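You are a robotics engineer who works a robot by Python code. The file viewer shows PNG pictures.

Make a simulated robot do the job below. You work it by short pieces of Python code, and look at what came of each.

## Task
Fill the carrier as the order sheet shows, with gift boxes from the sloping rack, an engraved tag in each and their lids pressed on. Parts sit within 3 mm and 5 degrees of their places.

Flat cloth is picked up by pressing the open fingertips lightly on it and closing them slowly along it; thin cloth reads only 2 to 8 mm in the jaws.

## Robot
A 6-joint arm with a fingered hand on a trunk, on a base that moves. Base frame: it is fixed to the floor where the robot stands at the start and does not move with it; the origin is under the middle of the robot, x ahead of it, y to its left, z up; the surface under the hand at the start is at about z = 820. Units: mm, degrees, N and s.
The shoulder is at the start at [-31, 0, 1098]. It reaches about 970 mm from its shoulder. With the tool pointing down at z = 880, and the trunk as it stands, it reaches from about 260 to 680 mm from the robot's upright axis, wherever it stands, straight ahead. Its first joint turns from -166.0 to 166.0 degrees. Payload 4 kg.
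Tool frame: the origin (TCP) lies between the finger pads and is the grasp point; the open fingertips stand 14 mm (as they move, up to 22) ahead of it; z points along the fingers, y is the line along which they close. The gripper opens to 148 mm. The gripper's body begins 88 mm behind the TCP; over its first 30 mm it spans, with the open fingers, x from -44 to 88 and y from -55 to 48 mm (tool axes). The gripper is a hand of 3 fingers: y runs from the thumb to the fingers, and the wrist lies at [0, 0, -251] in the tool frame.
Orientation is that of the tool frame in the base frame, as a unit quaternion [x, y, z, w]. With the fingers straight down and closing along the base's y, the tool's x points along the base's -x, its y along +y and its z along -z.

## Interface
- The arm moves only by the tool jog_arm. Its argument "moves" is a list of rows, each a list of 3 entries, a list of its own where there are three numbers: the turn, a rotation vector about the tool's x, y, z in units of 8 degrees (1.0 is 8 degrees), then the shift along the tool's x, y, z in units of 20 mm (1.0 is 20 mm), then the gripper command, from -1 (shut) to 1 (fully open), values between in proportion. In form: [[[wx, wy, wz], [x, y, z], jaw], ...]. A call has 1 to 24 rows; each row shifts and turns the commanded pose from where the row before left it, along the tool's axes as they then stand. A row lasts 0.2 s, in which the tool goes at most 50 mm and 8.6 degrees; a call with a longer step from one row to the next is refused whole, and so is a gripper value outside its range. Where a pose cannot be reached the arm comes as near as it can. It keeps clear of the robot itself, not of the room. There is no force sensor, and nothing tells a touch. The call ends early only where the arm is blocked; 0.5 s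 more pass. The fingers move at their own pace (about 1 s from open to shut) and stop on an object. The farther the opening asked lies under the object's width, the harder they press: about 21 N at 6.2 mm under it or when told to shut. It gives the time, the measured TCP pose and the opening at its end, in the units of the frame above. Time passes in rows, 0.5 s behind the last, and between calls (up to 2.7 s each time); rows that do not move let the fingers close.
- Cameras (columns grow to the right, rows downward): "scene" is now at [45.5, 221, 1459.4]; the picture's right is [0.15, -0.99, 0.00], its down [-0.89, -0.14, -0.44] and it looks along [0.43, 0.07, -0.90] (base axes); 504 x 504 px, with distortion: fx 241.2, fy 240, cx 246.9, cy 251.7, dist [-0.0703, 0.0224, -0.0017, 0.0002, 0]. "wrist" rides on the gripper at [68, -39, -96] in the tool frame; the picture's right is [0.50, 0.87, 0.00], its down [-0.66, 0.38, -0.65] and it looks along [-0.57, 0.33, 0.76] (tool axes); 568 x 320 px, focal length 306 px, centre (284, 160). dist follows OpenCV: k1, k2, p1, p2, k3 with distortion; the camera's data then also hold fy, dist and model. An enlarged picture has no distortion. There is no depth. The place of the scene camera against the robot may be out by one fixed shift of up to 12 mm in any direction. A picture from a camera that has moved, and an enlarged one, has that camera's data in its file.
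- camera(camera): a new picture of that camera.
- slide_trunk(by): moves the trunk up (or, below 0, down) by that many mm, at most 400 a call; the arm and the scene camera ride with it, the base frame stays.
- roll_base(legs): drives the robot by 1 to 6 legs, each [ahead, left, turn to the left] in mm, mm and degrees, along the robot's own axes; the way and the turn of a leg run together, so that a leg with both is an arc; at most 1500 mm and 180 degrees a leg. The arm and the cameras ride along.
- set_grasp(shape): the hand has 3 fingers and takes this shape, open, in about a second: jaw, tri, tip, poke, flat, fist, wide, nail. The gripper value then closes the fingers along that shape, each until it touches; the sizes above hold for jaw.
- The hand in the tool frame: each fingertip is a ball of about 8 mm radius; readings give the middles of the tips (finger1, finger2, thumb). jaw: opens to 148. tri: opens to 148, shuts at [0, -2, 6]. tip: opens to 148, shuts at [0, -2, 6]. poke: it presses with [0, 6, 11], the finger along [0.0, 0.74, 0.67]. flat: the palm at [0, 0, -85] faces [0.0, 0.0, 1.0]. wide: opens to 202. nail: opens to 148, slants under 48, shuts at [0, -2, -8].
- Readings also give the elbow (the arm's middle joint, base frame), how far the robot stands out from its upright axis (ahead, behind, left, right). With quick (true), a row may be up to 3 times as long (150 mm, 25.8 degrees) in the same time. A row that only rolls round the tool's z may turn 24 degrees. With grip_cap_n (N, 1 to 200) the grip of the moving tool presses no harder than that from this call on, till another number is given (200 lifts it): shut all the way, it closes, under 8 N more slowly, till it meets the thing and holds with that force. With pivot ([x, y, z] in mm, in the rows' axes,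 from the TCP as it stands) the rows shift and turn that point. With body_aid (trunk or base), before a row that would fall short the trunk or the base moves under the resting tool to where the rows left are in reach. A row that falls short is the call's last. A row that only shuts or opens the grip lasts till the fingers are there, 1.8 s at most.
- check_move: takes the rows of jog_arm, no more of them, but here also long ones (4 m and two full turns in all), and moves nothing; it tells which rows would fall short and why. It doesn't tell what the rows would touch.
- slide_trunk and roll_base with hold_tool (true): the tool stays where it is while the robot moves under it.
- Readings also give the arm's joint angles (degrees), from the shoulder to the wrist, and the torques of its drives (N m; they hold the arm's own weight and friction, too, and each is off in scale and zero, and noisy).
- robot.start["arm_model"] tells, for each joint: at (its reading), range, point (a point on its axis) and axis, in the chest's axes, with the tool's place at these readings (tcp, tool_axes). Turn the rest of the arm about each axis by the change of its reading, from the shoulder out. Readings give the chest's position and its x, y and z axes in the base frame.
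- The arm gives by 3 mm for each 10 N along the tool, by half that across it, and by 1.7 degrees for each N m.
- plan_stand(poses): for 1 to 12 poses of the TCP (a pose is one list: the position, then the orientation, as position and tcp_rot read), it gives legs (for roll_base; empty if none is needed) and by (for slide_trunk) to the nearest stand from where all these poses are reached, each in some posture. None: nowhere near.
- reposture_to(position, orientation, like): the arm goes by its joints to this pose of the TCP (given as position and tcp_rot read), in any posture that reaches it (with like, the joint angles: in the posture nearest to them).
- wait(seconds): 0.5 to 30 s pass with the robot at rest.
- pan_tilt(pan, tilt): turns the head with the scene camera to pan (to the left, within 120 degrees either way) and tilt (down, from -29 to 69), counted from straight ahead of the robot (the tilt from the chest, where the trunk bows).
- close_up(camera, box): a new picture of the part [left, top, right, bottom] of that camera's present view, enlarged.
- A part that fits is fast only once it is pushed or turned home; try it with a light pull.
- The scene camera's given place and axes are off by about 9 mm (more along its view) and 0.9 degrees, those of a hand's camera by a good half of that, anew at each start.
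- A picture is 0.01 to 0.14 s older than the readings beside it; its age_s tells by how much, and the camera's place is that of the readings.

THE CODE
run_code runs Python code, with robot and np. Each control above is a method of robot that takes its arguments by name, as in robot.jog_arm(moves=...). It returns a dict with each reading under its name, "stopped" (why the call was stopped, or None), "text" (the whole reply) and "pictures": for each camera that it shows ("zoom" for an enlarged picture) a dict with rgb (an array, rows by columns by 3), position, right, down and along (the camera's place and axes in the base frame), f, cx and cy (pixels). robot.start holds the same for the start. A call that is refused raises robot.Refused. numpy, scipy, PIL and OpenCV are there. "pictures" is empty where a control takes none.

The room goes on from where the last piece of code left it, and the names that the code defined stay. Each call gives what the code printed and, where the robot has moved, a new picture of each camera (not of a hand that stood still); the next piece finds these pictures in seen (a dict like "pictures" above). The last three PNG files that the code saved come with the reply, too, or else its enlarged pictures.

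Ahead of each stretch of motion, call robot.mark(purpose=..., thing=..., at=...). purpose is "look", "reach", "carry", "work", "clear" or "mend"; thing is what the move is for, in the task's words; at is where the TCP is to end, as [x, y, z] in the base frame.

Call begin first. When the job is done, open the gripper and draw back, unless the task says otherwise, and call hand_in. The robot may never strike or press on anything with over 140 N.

Request:
begin()

```text
The code runs in /workdir/runs/start0.
t: 0.0
position: [415.4, 181.0, 1142.7]
tcp_rot: [0.0, 1.0, 0.0, 0.0]
grip_width: 147.6
shape: jaw
fingertips: [[70.6, 41.3, 6.1], [-70.3, 40.4, 5.7], [0.2, -82.4, 6.2]]
joint angles: [-24.7, 7.8, 0.0, 89.4, -3.8, 74.8, -64.6]
joint torques: [-0.61, -14.37, -0.04, -6.7, 0.04, 0.08, 0.07]
elbow: [104.3, 35.3, 1447.0]
trunk travel left (down, up): [-250.0, 67.0]
robot x, y, heading: [1.1, 1.1, -0.0]
stands out: [499.0, 293.0, 341.0, 260.0]
chest position: [-60.4, -0.5, 1103.1]
chest axes: [[0.988, 0.0, -0.1541], [0.0, 1.0, 0.0], [0.1541, 0.0, 0.988]]
head pan, tilt: [8.7, 64.1]
at 0 s; pictures: scene, wrist
```

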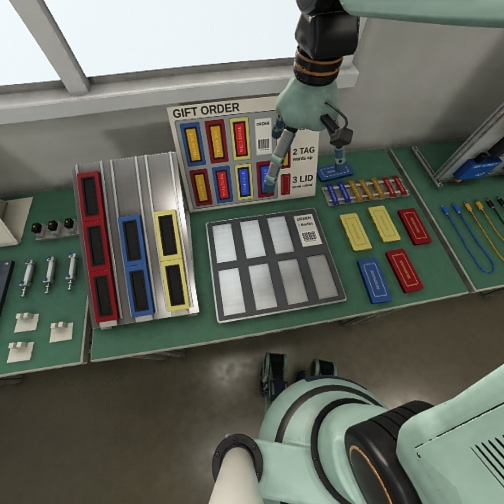

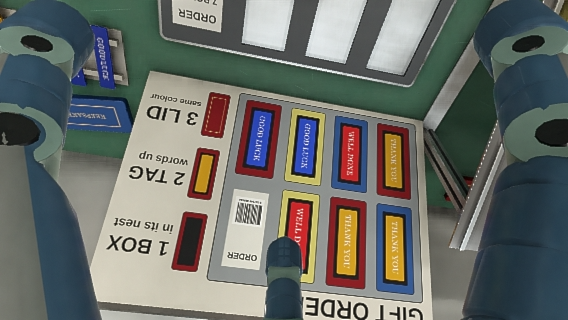

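```python
import numpy as np, cv2, json
from PIL import Image
print({k:(v if k!='pictures' else None) for k,v in robot.start.items()})
P0=robot.start['pictures']
for k,v in P0.items(): print(k,{a:(b if a!='rgb' else b.shape) for a,b in v.items()})
r=robot.close_up(camera='scene',box=[160,85,330,225]); z1=r['pictures']['zoom']; print(z1['rgb'].shape,{a:b for a,b in z1.items() if a!='rgb'})
r=robot.close_up(camera='scene',box=[305,150,445,310]); z2=r['pictures']['zoom']
r=robot.close_up(camera='scene',box=[60,140,220,340]); z3=r['pictures']['zoom']
```

```text
{'stopped': None, 'text': 't: 0.0\nposition: [415.4, 181.0, 1142.7]\ntcp_rot: [0.0, 1.0, 0.0, 0.0]\ngrip_width: 147.6\nshape: jaw\nfingertips: [[70.6, 41.3, 6.1], [-70.3, 40.4, 5.7], [0.2, -82.4, 6.2]]\njoint angles: [-24.7, 7.8, 0.0, 89.4, -3.8, 74.8, -64.6]\njoint torques: [-0.61, -14.37, -0.04, -6.7, 0.04, 0.08, 0.07]\nelbow: [104.3, 35.3, 1447.0]\ntrunk travel left (down, up): [-250.0, 67.0]\nrobot x, y, heading: [1.1, 1.1, -0.0]\nstands out: [499.0, 293.0, 341.0, 260.0]\nchest position: [-60.4, -0.5, 1103.1]\nchest axes: [[0.988, 0.0, -0.1541], [0.0, 1.0, 0.0], [0.1541, 0.0, 0.988]]\nhead pan, tilt: [8.7, 64.1]', 't': 0.0, 'position': [415.4, 181.0, 1142.7], 'tcp_rot': [0.0, 1.0, 0.0, 0.0], 'grip_width': 147.6, 'shape': 'jaw', 'fingertips': [[70.6, 41.3, 6.1], [-70.3, 40.4, 5.7], [0.2, -82.4, 6.2]], 'joint angles': [-24.7, 7.8, 0.0, 89.4, -3.8, 74.8, -64.6], 'joint torques': [-0.61, -14.37, -0.04, -6.7, 0.04, 0.08, 0.07], 'elbow': [104.3, 35.3, 1447.0], 'trunk travel left (down, up)': [-250.0, 67.0], 'robot x, y, heading': [1.1, 1.1, -0.0], 'stands out': [499.0, 293.0, 341.0, 260.0], 'chest position': [-60.4, -0.5, 1103.1], 'chest axes': [[0.988, 0.0, -0.1541], [0.0, 1.0, 0.0], [0.1541, 0.0, 0.988]], 'head pan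, tilt': [8.7, 64.1], 'pictures': None, 'arm_model': {'at': [-24.66, 7.78, 0.0, 89.37, -3.82, 74.81, -64.59], 'range': [[-164.0, 164.0], [-84.0, 118.0], [0.0, 0.0], [2.0, 147.0], [-164.0, 164.0], [-115.0, 115.0], [-172.0, 172.0]], 'point': [[30.0, 0.0, -167.5], [30.0, 0.0, 0.0], [43.8, 6.3, 111.3], [110.3, 36.9, 365.8], [214.3, 84.6, 389.8], [426.2, 181.9, 360.5], [437.0, 181.9, 291.3]], 'axis': [[0.0, 0.0, -1.0], [-0.4173, 0.9088, 0.0], [0.0, 0.0, 0.0], [-0.4173, 0.9088, 0.0], [0.9017, 0.414, -0.1245], [-0.4239, 0.9033, -0.0661], [0.1541, 0.0, -0.9881]], 'slides': [False, False, False, False, False, False, False], 'tcp': [464.9, 181.9, 112.8], 'tool_axes': [[-0.9881, 0.0, -0.1541], [0.0, 1.0, 0.0], [0.1541, 0.0, -0.9881]]}}
scene {'position': array([  45.5,  221. , 1459.4]), 'right': array([ 0.1519, -0.9884,  0.    ]), 'down': array([-0.8895, -0.1367, -0.436 ]), 'along': array([ 0.431 ,  0.0662, -0.8999]), 'f': 241.2, 'cx': 246.9, 'cy': 251.7, 'fy': 240.0, 'dist': array([-0.0703,  0.0224, -0.0017,  0.0002,  0.    ]), 'model': 'radial', 'age_s': 0.125, 'rgb': (504, 504, 3)}
wrist {'position': array([ 347.5,  141.5, 1239.6]), 'right': array([-0.4991,  0.8665,  0.0015]), 'down': array([0.6557, 0.3765, 0.6544]), 'along': array([ 0.5665,  0.3276, -0.7562]), 'f': 306.1, 'cx': 284.0, 'cy': 160.0, 'age_s': 0.124, 'rgb': (320, 568, 3)}
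(504, 504, 3) {'position': array([  45.5,  221. , 1459.4]), 'right': array([ 0.1519, -0.9884,  0.    ]), 'down': array([-0.8895, -0.1367, -0.436 ]), 'along': array([ 0.431 ,  0.0662, -0.8999]), 'f': 690.7, 'cx': 257.7, 'cy': 538.2, 'age_s': 0.125}
at 0 s; pictures: 002_zoom.png, 003_zoom.png, 004_zoom.png
```

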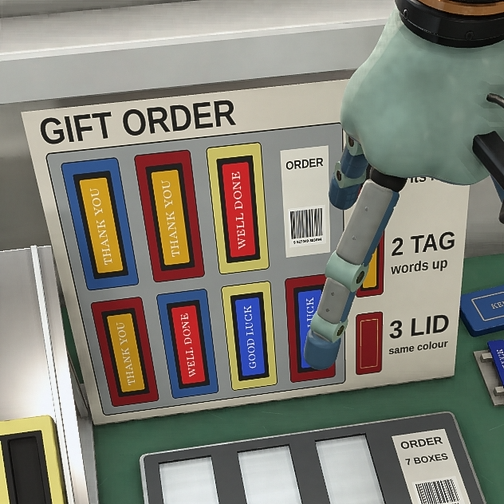

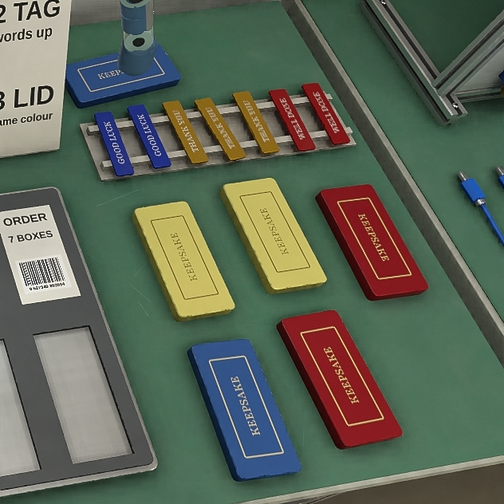

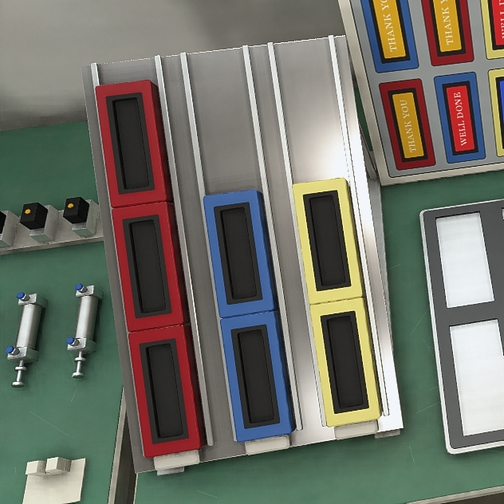

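```python
r=robot.close_up(camera='scene',box=[315,140,415,240]); z4=r['pictures']['zoom']
r=robot.close_up(camera='scene',box=[195,185,355,335]); z5=r['pictures']['zoom']
r=robot.close_up(camera='wrist',box=[0,0,180,180]); z6=r['pictures']['zoom']
```

```text
at 0 s; pictures: 005_zoom.png, 006_zoom.png, 007_zoom.png
```

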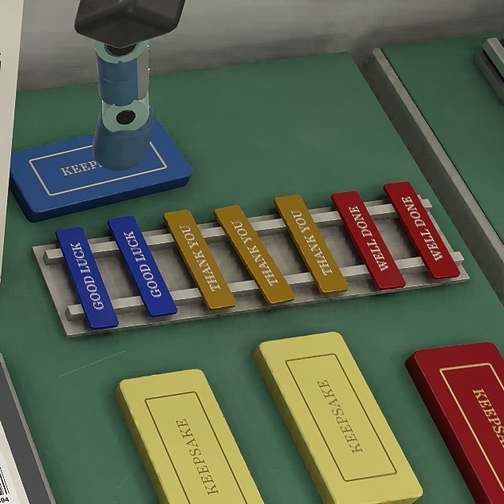

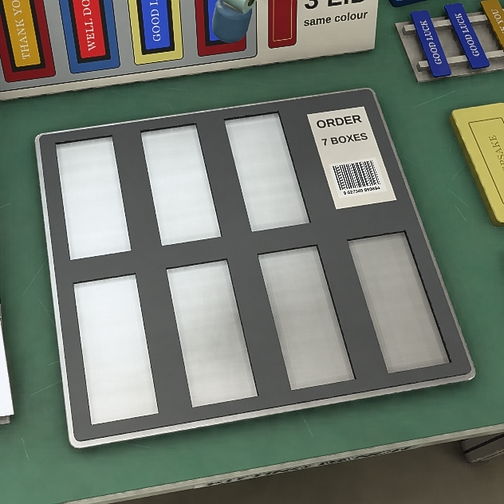

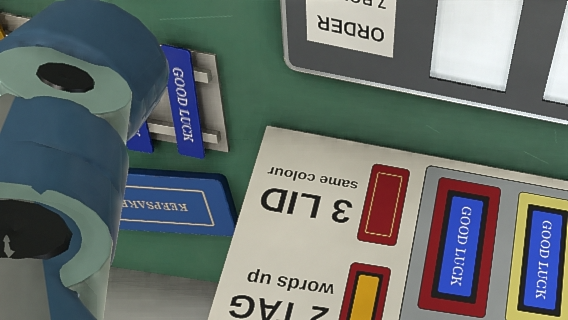

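```python
r=robot.close_up(camera='scene',box=[270,60,420,210]); 
r=robot.close_up(camera='scene',box=[0,170,200,370]); 
r=robot.close_up(camera='wrist',box=[388,100,568,280]); 
```

```text
at 0 s; pictures: 008_zoom.png, 009_zoom.png, 010_zoom.png
```

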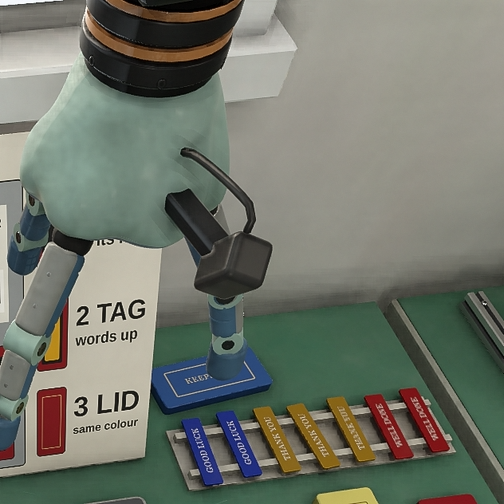

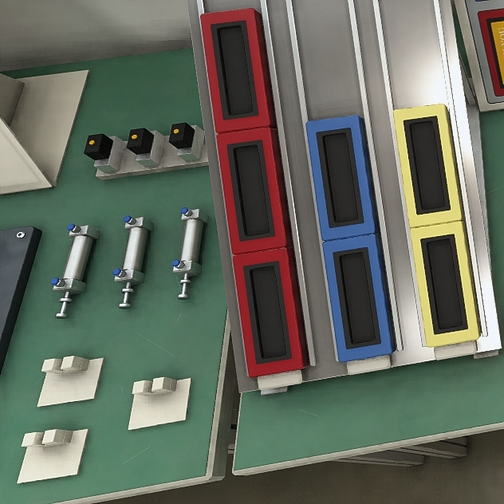

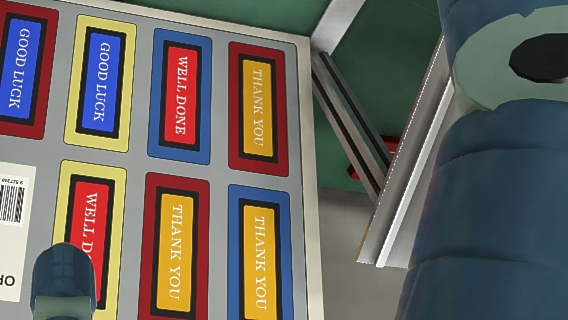

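```python
r=robot.close_up(camera='wrist',box=[420,150,520,210]); zr=r['pictures']['zoom']
r=robot.close_up(camera='wrist',box=[400,60,568,260]);
r=robot.close_up(camera='scene',box=[120,110,220,210]);
```

```text
at 0 s; pictures: 011_zoom.png, 012_zoom.png, 013_zoom.png
```

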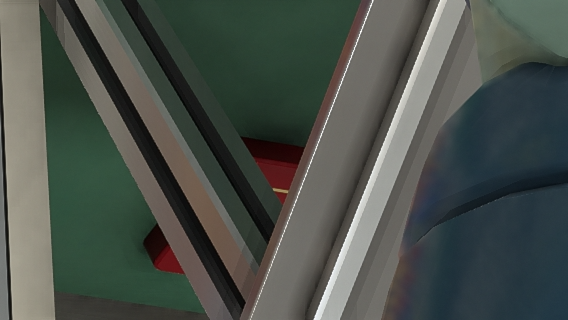

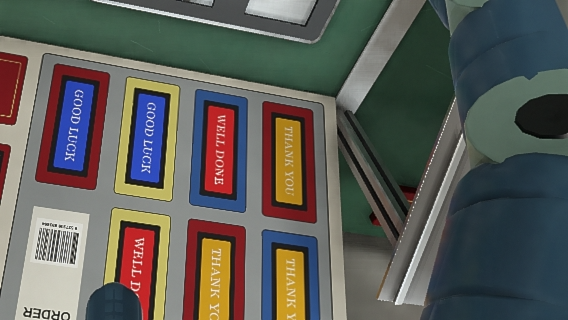

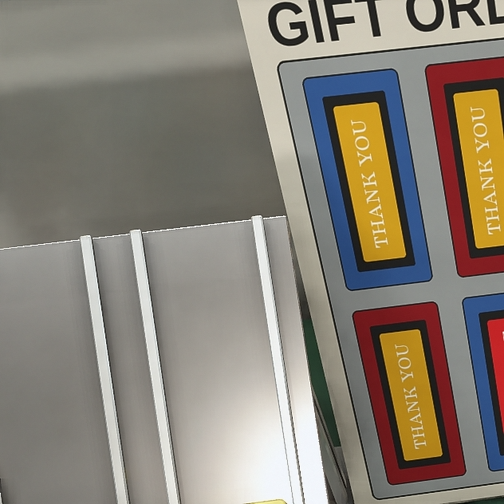

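```python
from scipy.spatial.transform import Rotation as Rot
def ray(p,u,v):
    if 'dist' in p:
        K=np.array([[p['f'],0,p['cx']],[0,p.get('fy',p['f']),p['cy']],[0,0,1]])
        x,y=cv2.undistortPoints(np.array([[[u,v]]],float),K,np.array(p['dist'],float))[0,0]
    else:
        x,y=(u-p['cx'])/p['f'],(v-p['cy'])/p.get('fy',p['f'])
    d=p['right']*x+p['down']*y+p['along']
    return np.array(p['position'],float),d/np.linalg.norm(d)
def onz(p,u,v,z):
    o,d=ray(p,u,v); return o+d*(z-o[2])/d[2]
def proj(p,X):
    X=np.atleast_2d(X)-p['position']
    c=np.stack([X@p['right'],X@p['down'],X@p['along']],1)
    if 'dist' in p:
        K=np.array([[p['f'],0,p['cx']],[0,p.get('fy',p['f']),p['cy']],[0,0,1]])
        return cv2.projectPoints(c,np.zeros(3),np.zeros(3),K,np.array(p['dist'],float))[0][:,0]
    return np.stack([p['f']*c[:,0]/c[:,2]+p['cx'],p.get('fy',p['f'])*c[:,1]/c[:,2]+p['cy']],1)
def tri(*obs):
    A=np.zeros((3,3));b=np.zeros(3);R=[]
    for p,u,v in obs:
        o,d=ray(p,u,v);M=np.eye(3)-np.outer(d,d);A+=M;b+=M@o;R.append((o,M))
    X=np.linalg.solve(A,b)
    return X,[round(float(np.linalg.norm(M@(X-o))),1) for o,M in R]
np.set_printoptions(precision=1,suppress=True,linewidth=160)
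S0=P0['scene'];W0=P0['wrist']
print('carrier corners',[onz(z5,*q,825) for q in [(35,134),(375,87),(477,377),(73,447)]])
print('nest corners')
for n in [[(55,143),(113,136),(131,251),(68,260)],[(141,131),(197,124),(223,238),(162,246)],[(225,119),(279,112),(311,224),(252,232)],[(73,283),(136,274),(159,413),(91,424)],[(166,268),(228,260),(259,396),(192,407)],[(257,254),(318,245),(356,379),(291,390)],[(347,239),(405,231),(451,362),(388,373)]]:
    c=np.array([onz(z5,*q,830) for q in n]);print(c.mean(0),np.linalg.norm(c[0]-c[1]),np.linalg.norm(c[1]-c[2]))
print('hidden lid',[onz(zr,*q,828) for q in [(145,243),(160,270),(245,140),(300,150)]])
print('tri: sheet bottom right',tri((z1,447,391),(z6,267,127)))
print('tri: sheet bottom left',tri((z1,93,425),(W0,422,122)))
print('tri: carrier corner',tri((z5,375,88),(z6,287,66)))
print('tri: tag',tri((z4,56,229),(z6,204,159)))
print('tri: rack top right corner',tri((S0,176,152.5),(W0,449,248)))
print('table edges',onz(S0,88,362,820),onz(S0,470,289,820),onz(z4,345,52,820),onz(z4,30,88,820))
print('lids',[onz(z2,*q,830) for q in [(183,260),(272,235),(372,240),(244,407),(339,377),(123,73)]])
print('tags',[onz(z4,*q,835) for q in [(87,278),(142,265),(199,259),(254,254),(310,244),(368,240),(421,229)]])
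```

```text
carrier corners [array([429.8, 409.5, 825. ]), array([539.8,  73.4, 825. ]), array([246.3, -22.2, 825. ]), array([136.2, 309.6, 825. ])]
nest corners
[367.4 338.9 830. ] 57.82788462823233 126.7267346677357
[394.  256.9 830. ] 56.74289314926549 127.94052603194933
[421.  176.3 830. ] 55.63856211197096 127.87634297116828
[225.  290.7 830. ] 57.49929110805369 126.8897852489348
[251.8 209.6 830. ] 57.44526898863834 126.55012820406385
[278.8 128.9 830. ] 57.7227845477759 127.0714706006149
[306.1  48.4 830. ] 55.70831744289337 126.7896044855628
hidden lid [array([578.9, 640.8, 828. ]), array([586.5, 657.7, 828. ]), array([524.5, 629. , 828. ]), array([518.2, 649.9, 828. ])]
tri: sheet bottom right (array([747.5,  34.4, 603.8]), [0.5, 0.5])
tri: sheet bottom left (array([476. , 480.2, 809.6]), [6.4, 6.4])
tri: carrier corner (array([575. ,  63.4, 778.3]), [1.0, 1.0])
tri: tag (array([727.1,  12.1, 741.2]), [1.4, 1.4])
tri: rack top right corner (array([ 527.2,  484.8, 1016.4]), [8.9, 8.9])
table edges [-12.3 612.5 820. ] [ 329.6 -381.5  820. ] [ 869.2 -187.8  820. ] [791.6  57.4 820. ]
lids [array([463. , -50.4, 830. ]), array([ 507.1, -141.9,  830. ]), array([ 516.4, -242.2,  830. ]), array([313.2, -98.6, 830. ]), array([ 356.7, -188.4,  830. ]), array([707.7,   7.1, 830. ])]
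tags [array([597.4,  19.2, 835. ]), array([614.6, -18.4, 835. ]), array([626. , -57.7, 835. ]), array([636.3, -95.7, 835. ]), array([ 651.4, -135. ,  835. ]), array([ 661.2, -175.4,  835. ]), array([ 677.1, -213.4,  835. ])]
at 0 s; pictures: none, as the robot has not moved
```

```python
def tiles(cam,x0,y0,x1,y1,w,h,ov=8):
    out=[]
    xs=np.linspace(x0,x1-w,max(1,int(np.ceil((x1-x0-ov)/(w-ov)))))
    ys=np.linspace(y0,y1-h,max(1,int(np.ceil((y1-y0-ov)/(h-ov)))))
    for y in ys:
        for x in xs:
            out.append(robot.close_up(camera=cam,box=[int(x),int(y),int(x)+w,int(y)+h])['pictures']['zoom'])
    return out
def mosaic(T,f=None):
    p=T[0]; f=f or np.median([t['f'] for t in T])
    lo=np.min([[-t['cx']/t['f'],-t['cy']/t['f']] for t in T],0); hi=np.max([[(t['rgb'].shape[1]-t['cx'])/t['f'],(t['rgb'].shape[0]-t['cy'])/t['f']] for t in T],0)
    W,H=np.ceil((hi-lo)*f).astype(int); cx,cy=-lo*f
    acc=np.zeros((H,W,3),np.float32); ws=np.zeros((H,W),np.float32)
    for t in T:
        s=f/t['f']; M=np.array([[s,0,cx-s*t['cx']],[0,s,cy-s*t['cy']]])
        h,w=t['rgb'].shape[:2]; yy,xx=np.mgrid[:h,:w]; wt=(np.minimum(np.minimum(xx,w-1-xx),np.minimum(yy,h-1-yy))).astype(np.float32)**2
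        ww=cv2.warpAffine(wt,M,(W,H)); acc+=cv2.warpAffine(t['rgb'].astype(np.float32),M,(W,H),flags=cv2.INTER_CUBIC,borderMode=cv2.BORDER_REPLICATE)*ww[...,None]; ws+=ww
    q={k:p[k] for k in('position','right','down','along')}; q.update(f=f,cx=cx,cy=cy,rgb=np.clip(acc/np.maximum(ws,1e-6)[...,None],0,255).astype(np.uint8))
    return q
TH=np.radians(18.4); U=np.array([np.cos(TH),np.sin(TH),0]); V=np.array([-np.sin(TH),np.cos(TH),0]); Z=np.array([0,0,1.])
def uv(X): X=np.asarray(X); return np.stack([X@U,X@V,X@Z],-1)
def xy(q): q=np.asarray(q,float); return q[...,0:1]*U+q[...,1:2]*V+q[...,2:3]*Z
def ortho(p,u0,u1,v0,v1,z,s=2,grid=20):
    # top-down picture: up = +u, left = +v
    us=u1-np.arange(int((u1-u0)*s))/s; vs=v1-np.arange(int((v1-v0)*s))/s
    UU,VV=np.meshgrid(us,vs,indexing='ij'); zz=z(UU,VV) if callable(z) else np.full_like(UU,z)
    m=proj(p,xy(np.stack([UU,VV,zz],-1).reshape(-1,3))).reshape(*UU.shape,2).astype(np.float32)
    im=cv2.remap(p['rgb'],m[...,0],m[...,1],cv2.INTER_CUBIC)
    if grid:
        for a in np.arange(np.ceil(u0/grid)*grid,u1,grid):
            y=int(round((u1-a)*s)); cv2.line(im,(0,y),(6,y),(255,255,0),1); cv2.putText(im,str(int(a)),(8,y+4),0,0.35,(255,255,0),1)
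        for b in np.arange(np.ceil(v0/grid)*grid,v1,grid):
            x=int(round((v1-b)*s)); cv2.line(im,(x,0),(x,6),(255,255,0),1); cv2.putText(im,str(int(b)),(x-10,18),0,0.35,(255,255,0),1)
    return im
def save(im,n): Image.fromarray(im).save(n)
T0=tiles('scene',50,20,460,370,84,84,12); M0=mosaic(T0); print(len(T0),M0['rgb'].shape,M0['f'],M0['cx'],M0['cy'])
save(M0['rgb'],'M0.png')
save(ortho(M0,170,800,-480,620,825,1.5,50),'o0.png')
```

```text
30 (2071, 2410, 3) 1341.8000000000002 1158.1011904761906 1362.5255123568418
at 0 s; pictures: o0.png
```

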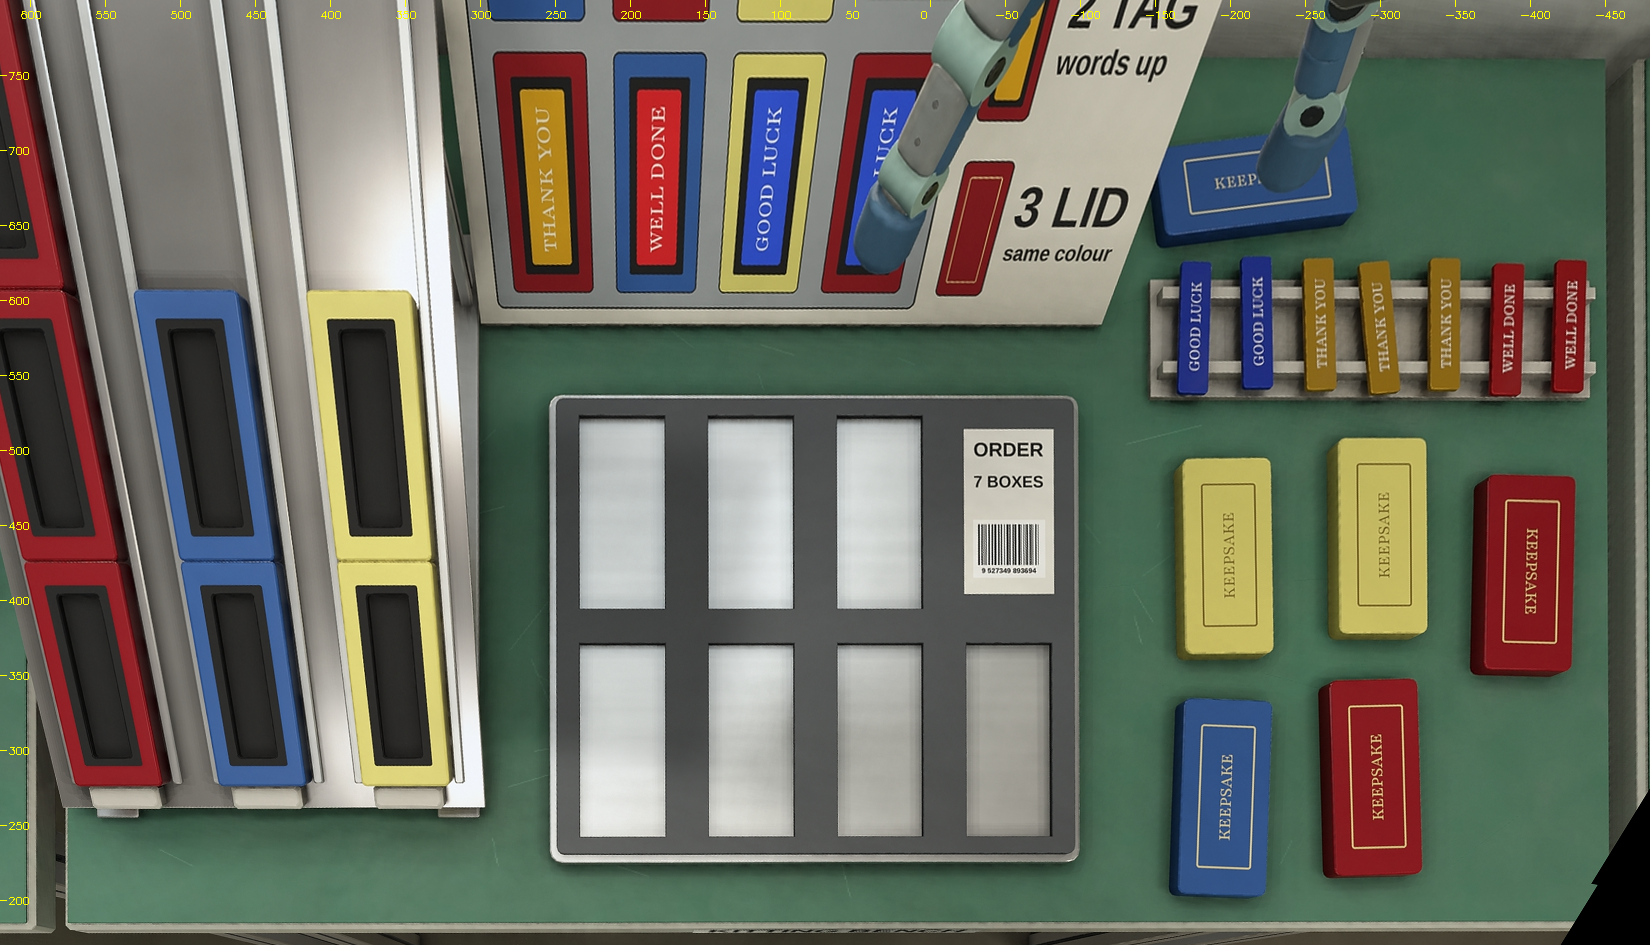

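```python
im=M0['rgb']
save(im[700:1900,50:1000],'a.png')
save(cv2.resize(im[750:1650,1520:2300],None,fx=1.5,fy=1.5,interpolation=cv2.INTER_CUBIC),'b.png')
TW=tiles('wrist',0,0,568,320,142,80,14); MW=mosaic(TW); print(MW['rgb'].shape)
save(cv2.resize(MW['rgb'],None,fx=0.75,fy=0.75,interpolation=cv2.INTER_AREA),'c.png')
```

```text
(1280, 2272, 3)
at 0 s; pictures: a.png, b.png, c.png
```

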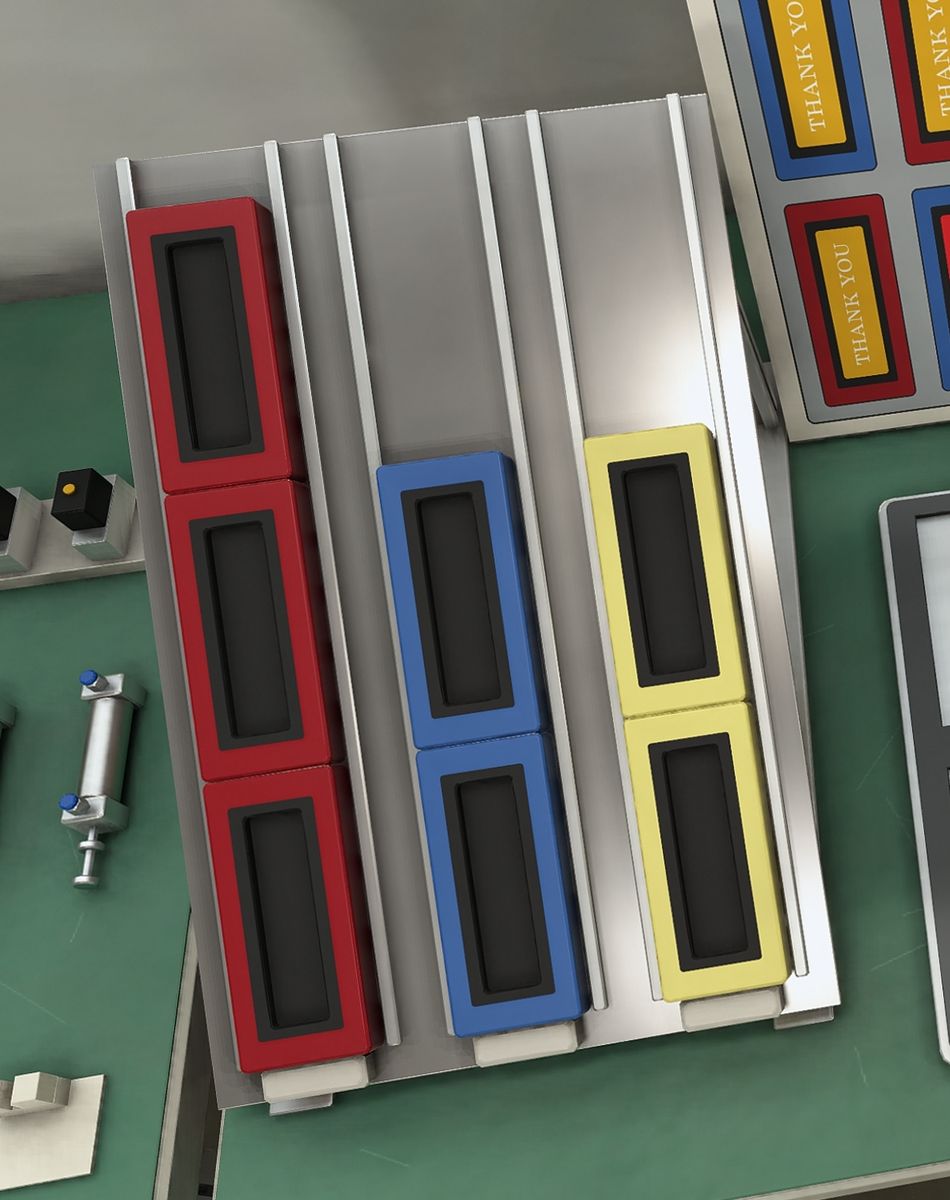

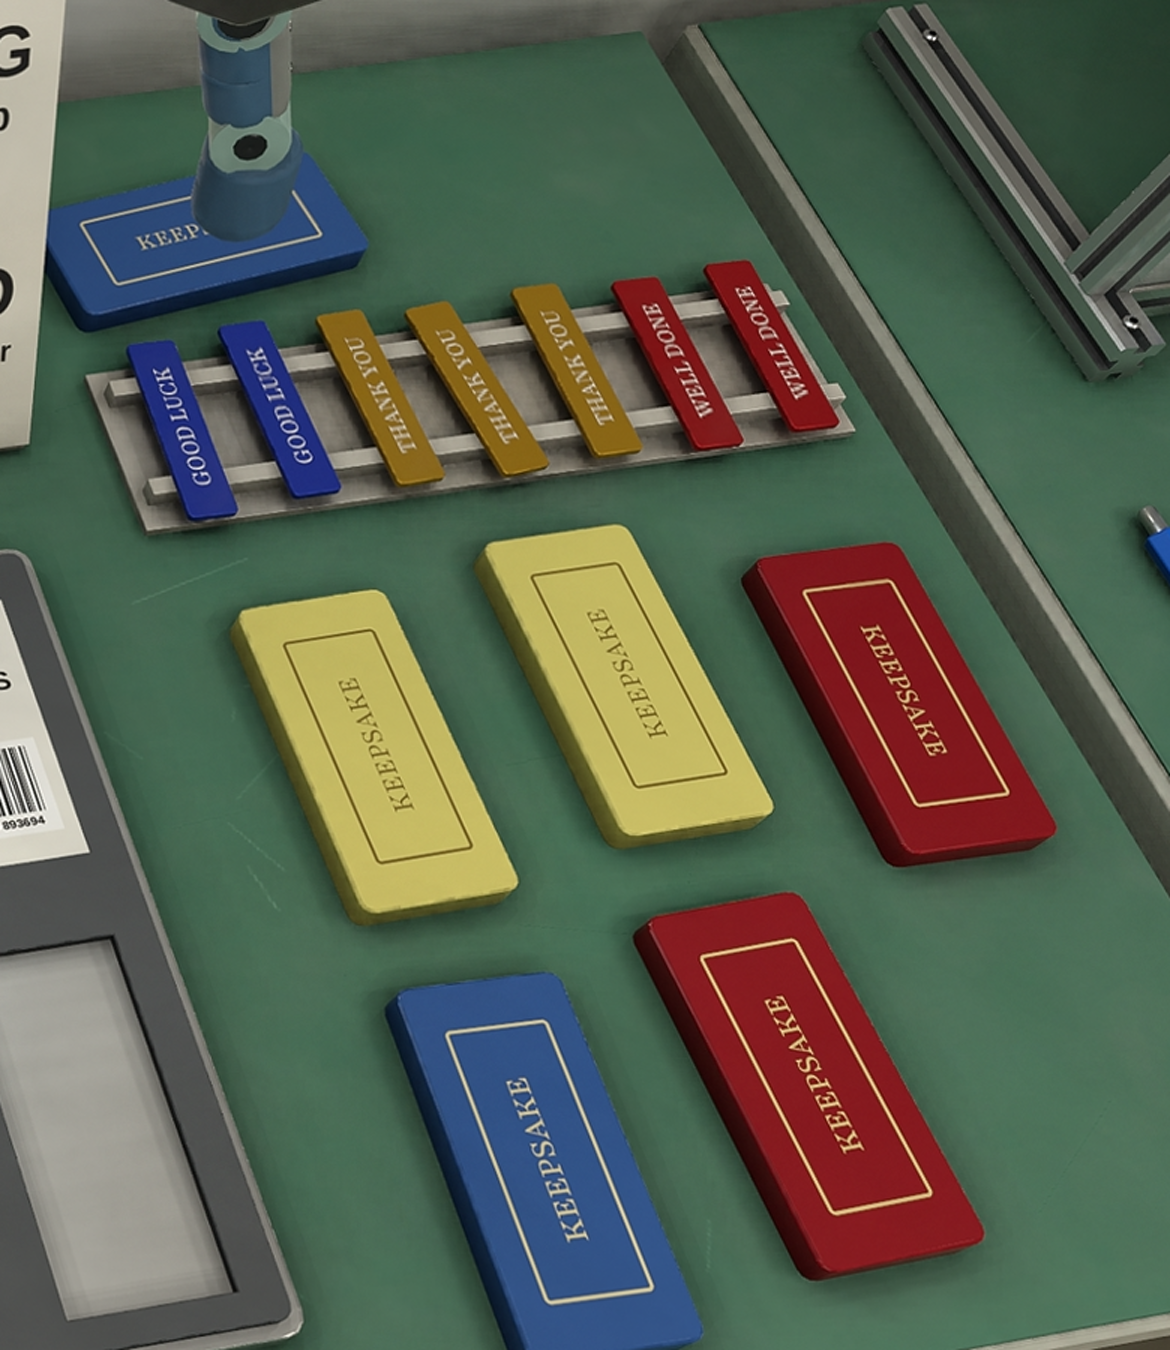

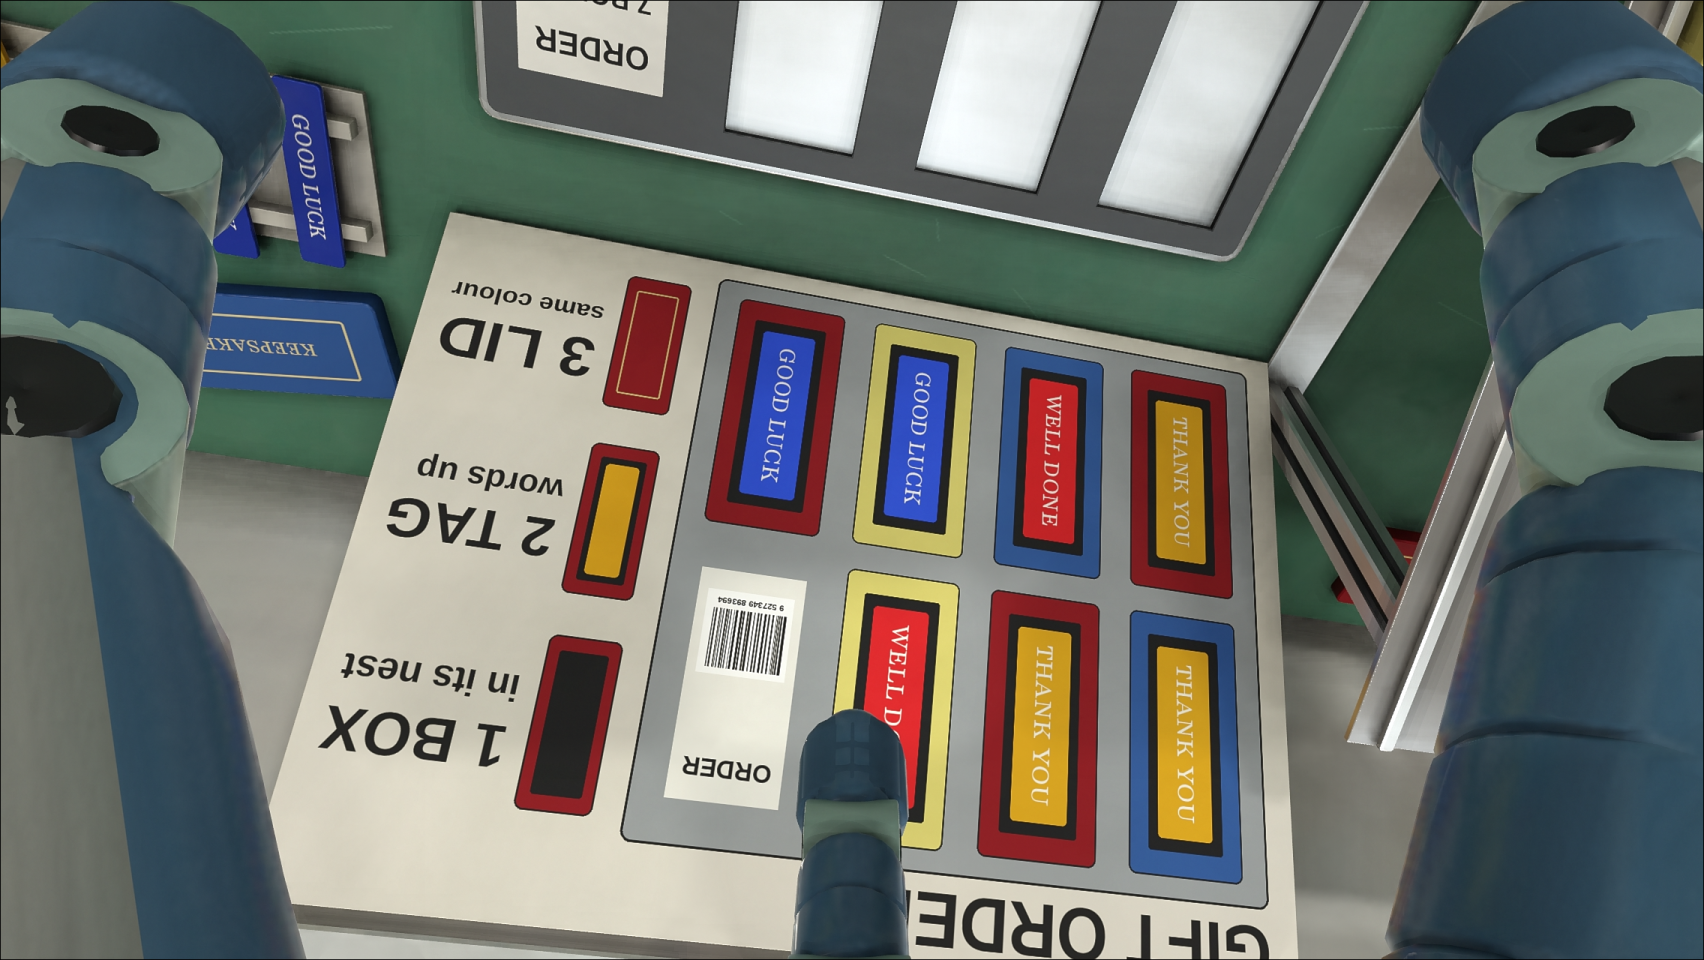

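```python
def onplane(p,u,v,n,d):
    o,r=ray(p,u,v); return o+r*(d-o@n)/(r@n)
A=lambda x,y:(x+50,y+700)
print('cam uv',uv(M0['position']))
for z in (822,830,840):
    br=uv(onz(M0,*A(840,1005),z)); bl=uv(onz(M0,*A(219,1108),z))
    tr=uv(onplane(M0,*A(707,94),V,br[1])); tl=uv(onplane(M0,*A(93,167),V,bl[1]))
    print(z,br,bl,tr,tl,np.degrees(np.arctan2(tr[2]-br[2],tr[0]-br[0])),np.degrees(np.arctan2(tl[2]-bl[2],tl[0]-bl[0])))
# vanishing point of the rack lines
L=[((93,167),(219,1108)),((707,94),(840,1005)),((276,143),(400,1042)),((480,119),(607,1005)),((679,95),(807,973))]
N=[np.cross(ray(M0,*A(*a))[1],ray(M0,*A(*b))[1]) for a,b in L]; N=[n/np.linalg.norm(n) for n in N]
d=np.linalg.svd(np.array(N))[2][-1]; d*=np.sign(d[2]); print('slope dir',uv(d)*100,np.degrees(np.arcsin(d[2])))
C=lambda x,y:(x/0.75,y/0.75)
print('wrist: rack top right',uv(onplane(MW,*C(1347,741),V,297)),'sheet corners',uv(onz(MW,*C(451,212),822)),uv(onz(MW,*C(1269,361),822)),'back edge',uv(onz(MW,*C(1330,622),820)),uv(onz(MW,*C(300,468),820)))
print('carrier nest corners by wrist',[uv(onz(MW,*C(*q),830)) for q in [(725,130),(853,155),(916,166),(1038,191),(1098,204),(1215,228)]])
def Rtool(yaw=0,tilt=0):
    # yaw 0: tool x along -u, y along +v, z down ; tilt>0: fingers point away from the robot (+u)
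    R0=np.stack([-U,V,-Z],1)
    return Rot.from_rotvec(-V*np.radians(tilt)).as_matrix()@Rot.from_rotvec(Z*np.radians(yaw)).as_matrix()@R0
def pose(q,yaw=0,tilt=0): return list(xy(q))+list(Rot.from_matrix(Rtool(yaw,tilt)).as_quat())
print(uv(Rtool(0,25).T))
for name,ps in dict(tags=[pose([580,-420,835]),pose([580,-170,835]),pose([305,205,850]),pose([305,-50,850]),pose([455,205,850])],
   rack=[pose([560,520,1000],0,25),pose([330,340,880],0,25),pose([305,205,850]),pose([305,-50,850])],
   blue=[pose([675,-217,830],90)],hid=[pose([722,490,830],90)],hid2=[pose([722,490,830],90),pose([305,205,850]),pose([455,120,850])]).items():
    try: print(name,robot.plan_stand(poses=ps)['text'])
    except Exception as e: print(name,e)
```

```text
cam uv [ 112.9  195.3 1459.4]
822 [262.3 297.6 822. ] [263.4 579.8 822. ] [669.1 297.6 994.7] [664.3 579.8 998.8] 23.007048005357422 23.795512138387807
830 [260.4 296.4 830. ] [261.5 575.  830. ] [ 662.1  296.4 1000.6] [ 657.4  575.  1004.6] 23.00704800535742 23.795512138387796
840 [258.1 294.8 840. ] [259.1 569.  840. ] [ 653.4  294.8 1007.8] [ 648.7  569.  1011.8] 23.00704800535743 23.79551213838782
slope dir [91.3 -0.2 40.8] 24.07658259741574
wrist: rack top right [ 662.6  297.  1019. ] sheet corners [ 600.  -125.1  822. ] [600.  301.6 822. ] back edge [792.2 451.3 820. ] [ 786.3 -226.9  820. ]
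carrier nest corners by wrist [array([531.6,  -0.2, 830. ]), array([531.3,  57.7, 830. ]), array([530.6,  86.8, 830. ]), array([530.8, 145.2, 830. ]), array([531.2, 174.8, 830. ]), array([531.4, 234. , 830. ])]
[[-0.9 -0.  -0.4]
 [ 0.   1.  -0. ]
 [ 0.4 -0.  -0.9]]
tags legs: [[75.0, -75.0, 0.0]]
by: 0.0
rack legs: [[0.0, 150.0, 0.0]]
by: 0.0
blue legs: [[150.0, 0.0, 0.0]]
by: -100.0
hid legs: [[150.0, 300.0, 0.0], [0.0, 0.0, 30.0]]
by: -200.0
hid2 legs: None
by: None
at 0 s; pictures: scene, wrist
```

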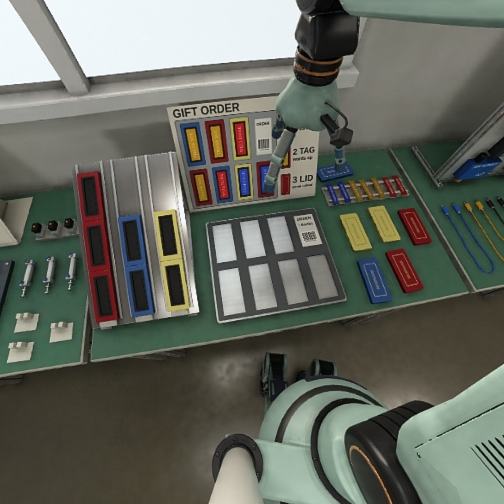

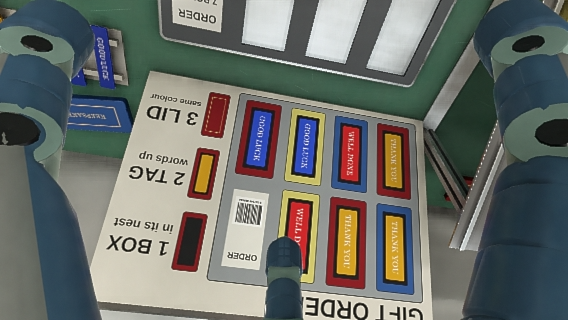

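```python
r=robot.close_up(camera='scene',box=[190,310,384,504]); zb=r['pictures']['zoom']
r=robot.close_up(camera='scene',box=[250,60,370,210]); zh=r['pictures']['zoom']
ST={k:v for k,v in robot.start.items() if k!='pictures'}
def cur(st=None):
    st=st or ST
    return np.array(st['position'],float),Rot.from_quat(st['tcp_rot']).as_matrix()
def row(p0,R0,p1,R1,g):
    return [list(map(float,np.degrees(Rot.from_matrix(R0.T@R1).as_rotvec())/8)),list(map(float,R0.T@(p1-p0)/20)),float(g)]
def chk(q,yaw=0,tilt=0):
    p0,R0=cur()
    return robot.check_move(moves=[row(p0,R0,xy(q),Rtool(yaw,tilt),0)])['text']
for a in [([330,515,870],0,24),([440,515,920],0,24),([555,515,970],0,24),([440,340,920],0,24),([305,34,845],0,0),([305,-51,845],0,0),([305,205,845],0,0),([580,-420,835],0,0),([580,-300,835],0,0),([270,-195,830],0,0),([675,-217,830],90,0),([675,-217,830],-90,0)]:
    print(a,chk(*a))
```

```text
([330, 515, 870], 0, 24) every row is in reach
fingertips at the last pose, as now bent (base frame): [[79.0, 613.0, 836.0], [202.0, 654.0, 893.0], [180.0, 517.0, 864.0]]
([440, 515, 920], 0, 24) every row is in reach
fingertips at the last pose, as now bent (base frame): [[184.0, 648.0, 886.0], [307.0, 689.0, 943.0], [284.0, 551.0, 914.0]]
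([555, 515, 970], 0, 24) every row is in reach
fingertips at the last pose, as now bent (base frame): [[293.0, 684.0, 936.0], [416.0, 725.0, 993.0], [393.0, 588.0, 964.0]]
([440, 340, 920], 0, 24) every row is in reach
fingertips at the last pose, as now bent (base frame): [[239.0, 482.0, 886.0], [362.0, 523.0, 943.0], [339.0, 385.0, 914.0]]
([305, 34, 845], 0, 0) every row is in reach
fingertips at the last pose, as now bent (base frame): [[199.0, 146.0, 839.0], [334.0, 191.0, 839.0], [305.0, 52.0, 839.0]]
([305, -51, 845], 0, 0) every row is in reach
fingertips at the last pose, as now bent (base frame): [[226.0, 65.0, 839.0], [361.0, 110.0, 839.0], [332.0, -29.0, 839.0]]
([305, 205, 845], 0, 0) every row is in reach
fingertips at the last pose, as now bent (base frame): [[145.0, 308.0, 839.0], [280.0, 353.0, 839.0], [251.0, 214.0, 839.0]]
([580, -420, 835], 0, 0) would fall short: row 1 (row 1: the arm is stretched; short by 34.0 mm and 1.0 degrees; no clear posture reaches the last pose from here; it does with the base 100.0 mm ahead and 0.0 to the left; it does with the tool turned by [9.0, -28.0, 0.0] degrees about the base axes; with body_aid the robot looks for a place from which the rows are in reach)
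fingertips at the last pose, as now bent (base frame): [[603.0, -198.0, 829.0], [738.0, -153.0, 829.0], [710.0, -292.0, 829.0]]
([580, -300, 835], 0, 0) every row is in reach
fingertips at the last pose, as now bent (base frame): [[566.0, -84.0, 829.0], [700.0, -39.0, 829.0], [672.0, -178.0, 829.0]]
([270, -195, 830], 0, 0) every row is in reach
fingertips at the last pose, as now bent (base frame): [[238.0, -82.0, 824.0], [373.0, -38.0, 824.0], [344.0, -177.0, 824.0]]
([675, -217, 830], 90, 0) would fall short: row 1 (row 1: joint 6 at its end (1 is at the shoulder); short by 91.0 mm and 22.0 degrees; no clear posture reaches the last pose from here; it does with the base 100.0 mm ahead and 0.0 to the left; it does with the tool turned by [9.0, -28.0, 0.0] degrees about the base axes; with body_aid the robot looks for a place from which the rows are in reach)
fingertips at the last pose, as now bent (base frame): [[693.0, -72.0, 824.0], [649.0, 63.0, 824.0], [788.0, 34.0, 824.0]]
([675, -217, 830], -90, 0) would fall short: row 1 (row 1: the arm is stretched; short by 26.0 mm and 4.0 degrees; no clear posture reaches the last pose from here; it does with the base 100.0 mm ahead and 0.0 to the left; it does with the tool turned by [9.0, -28.0, 0.0] degrees about the base axes; with body_aid the robot looks for a place from which the rows are in reach)
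fingertips at the last pose, as now bent (base frame): [[726.0, 88.0, 824.0], [771.0, -46.0, 824.0], [632.0, -18.0, 824.0]]
at 0 s; pictures: scene, wrist, 075_zoom.png, 076_zoom.png
```

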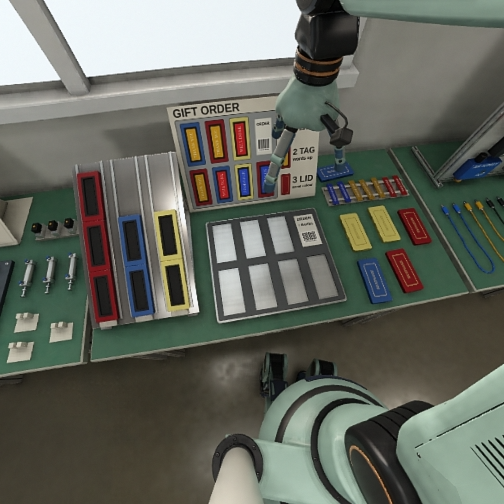

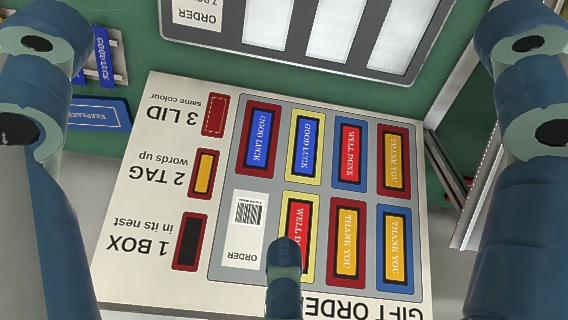

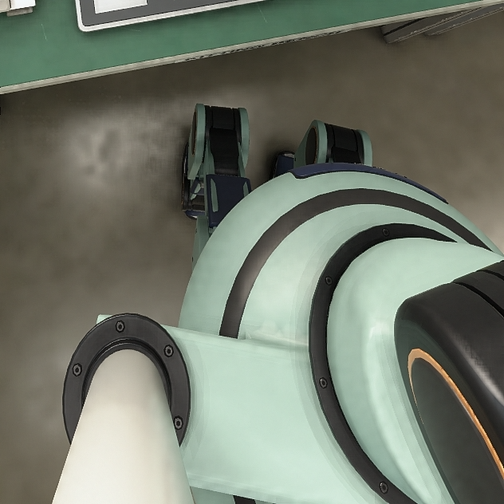

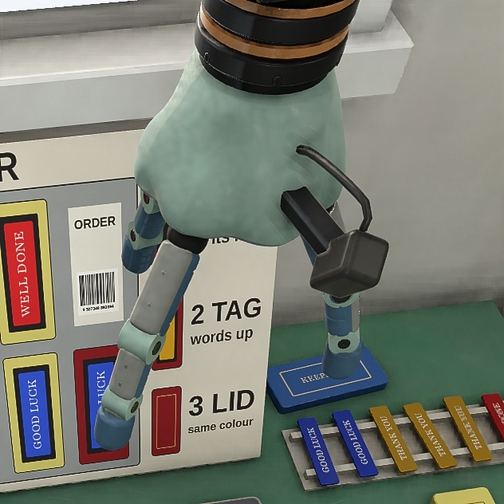

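```python
sl=np.radians(24); Nn=-np.sin(sl)*U+np.cos(sl)*Z; Sd=np.cos(sl)*U+np.sin(sl)*Z
d0=xy([260.4,296,830])@Nn
BX=dict(y1=[(623,717),(746,701),(789,984),(664,1002)],y2=[(583,439),(710,423),(746,701),(623,717)],
        b1=[(416,751),(540,733),(578,1018),(455,1037)],b2=[(377,466),(501,451),(540,733),(416,749)],
        r1=[(203,783),(329,766),(368,1053),(240,1074)],r2=[(164,495),(290,479),(329,764),(203,781)],r3=[(126,211),(253,197),(290,476),(164,492)])
for h in (15,22,30):
    print(h)
    for k,c in BX.items():
        c=np.array([onplane(M0,*A(*q),Nn,d0+h) for q in c]); print(' ',k,uv(c.mean(0)),round(np.linalg.norm(c[0]-c[1]),1),round(np.linalg.norm(c[2]-c[3]),1),round(np.linalg.norm(c[1]-c[2]),1))
save(cv2.resize(M0['rgb'][1400:1850,200:950],None,fx=2,fy=2,interpolation=cv2.INTER_CUBIC),'a.png')

from scipy.spatial.transform import Slerp
CMD=[np.array(ST['position'],float),Rot.from_quat(ST['tcp_rot']).as_matrix(),1.0]
def G(opening): return float(np.clip(2*opening/148-1,-1,1))
def plan(wps,vmax=45,wmax=8.0,blend=40,start=None,ease=True):
    """wps: list of (p,R,g[,speed mm/row]); a flowing path through the points, corners rounded"""
    p0,R0,g0=start or CMD
    pts=[np.array(p0)]+[np.array(w[0],float) for w in wps]; Rs=[R0]+[w[1] for w in wps]; gs=[g0]+[w[2] for w in wps]
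    sp=[w[3] if len(w)>3 else vmax for w in wps]; n=len(wps)
    Ls=[np.linalg.norm(pts[i+1]-pts[i]) for i in range(n)]
    ang=[np.degrees(Rot.from_matrix(Rs[i].T@Rs[i+1]).magnitude()) for i in range(n)]
    dur=[max(Ls[i]/sp[i],ang[i]/wmax,0.3) for i in range(n)]
    K=200; ts=np.concatenate([np.linspace(i,i+1,K,endpoint=False) for i in range(n)]+[[n]])
    Pp=np.stack([np.interp(ts,range(n+1),[p[k] for p in pts]) for k in range(3)],1)
    for i in range(1,n):
        b=min(blend,Ls[i-1]*0.5,Ls[i]*0.5)
        if b<1: continue
        t0=i-b/Ls[i-1]; t1=i+b/Ls[i]; a=pts[i]+(pts[i-1]-pts[i])*b/Ls[i-1]; c=pts[i]+(pts[i+1]-pts[i])*b/Ls[i]
        m=(ts>=t0)&(ts<=t1); s=np.interp(ts[m],[t0,i,t1],[0,.5,1])[:,None]; Pp[m]=(1-s)**2*a+2*s*(1-s)*pts[i]+s**2*c
    tt=np.interp(ts,range(n+1),np.concatenate([[0],np.cumsum(dur)])); T=tt[-1]
    if ease and T>2:
        e=min(1.0,T/4); x=np.linspace(0,T,2001); v=np.sqrt(np.clip(np.minimum(x,T-x)/e,0.15,1)); cum=np.concatenate([[0],np.cumsum(np.diff(x)/v[1:])]); N=int(np.ceil(cum[-1])); tq=np.interp(np.linspace(0,cum[-1],N+1),cum,x)
    else:
        N=int(np.ceil(T-1e-6)); tq=np.linspace(0,T,N+1)
    sq=np.interp(tq,tt,ts); SL=Slerp(range(n+1),Rot.from_matrix(Rs))
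    return [(np.array([np.interp(s,ts,Pp[:,k]) for k in range(3)]),SL(min(s,n)).as_matrix(),float(np.interp(s,range(n+1),gs))) for s in sq[1:]]
def torows(path,start=None):
    p,R,_=start or CMD; rows=[]
    for p1,R1,g in path: rows.append(row(p,R,p1,R1,g)); p,R=p1,R1
    return rows
LOG=[]
def upd(r):
    global ST
    ST={k:v for k,v in r.items() if k!='pictures'}; LOG.append(ST)
def report():
    p,R=cur(); e=np.degrees(Rot.from_matrix(R@CMD[1].T).as_rotvec())
    print('t',ST['t'],'stopped',ST['stopped'],'| uvz',uv(p),'meas-cmd',uv(p-CMD[0]),'rot err',np.round(uv(e),2).tolist(),'| grip',ST['grip_width'],ST['fingertips'],'| q',ST['joint angles'])
def run(path,**kw):
    global CMD
    for i in range(0,len(path),24):
        seg=path[i:i+24]; r=robot.jog_arm(moves=torows(seg),**kw); upd(r); CMD=list(seg[-1])
        if r['stopped']: print(r['text']); break
    report(); return r
def check(path):
    return robot.check_move(moves=torows(path[:24]))['text']
```

```text
15
  y1 [328.7 343.  876.8] 55.1 55.8 129.5
  y2 [446.2 342.5 929.2] 57.2 55.1 128.2
  b1 [328.5 435.4 876.7] 54.4 53.7 128.6
  b2 [446.3 434.6 929.2] 54.5 54.3 128.8
  r1 [328.4 527.4 876.7] 54.0 54.7 128.1
  r2 [446.6 526.8 929.3] 54.2 54.0 128.7
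  r3 [564.7 526.3 981.9] 54.9 54.2 127.4
22
  y1 [326.2 341.4 883.4] 54.5 55.1 128.0
  y2 [442.5 340.8 935.1] 56.5 54.5 126.8
  b1 [326.1 432.7 883.3] 53.8 53.1 127.1
  b2 [442.5 431.9 935.2] 53.9 53.7 127.3
  r1 [326.  523.6 883.3] 53.4 54.1 126.6
  r2 [442.8 523.1 935.3] 53.6 53.4 127.2
  r3 [559.6 522.6 987.3] 54.2 53.6 125.9
30
  y1 [323.5 339.5 890.9] 53.7 54.4 126.3
  y2 [438.2 338.9 942. ] 55.8 53.7 125.1
  b1 [323.3 429.6 890.8] 53.1 52.4 125.5
  b2 [438.2 428.8 942. ] 53.2 53.0 125.7
  r1 [323.2 519.4 890.8] 52.7 53.4 125.0
  r2 [438.5 518.8 942.1] 52.9 52.7 125.6
  r3 [553.7 518.3 993.4] 53.5 52.9 124.3
at 0 s; pictures: a.png
```

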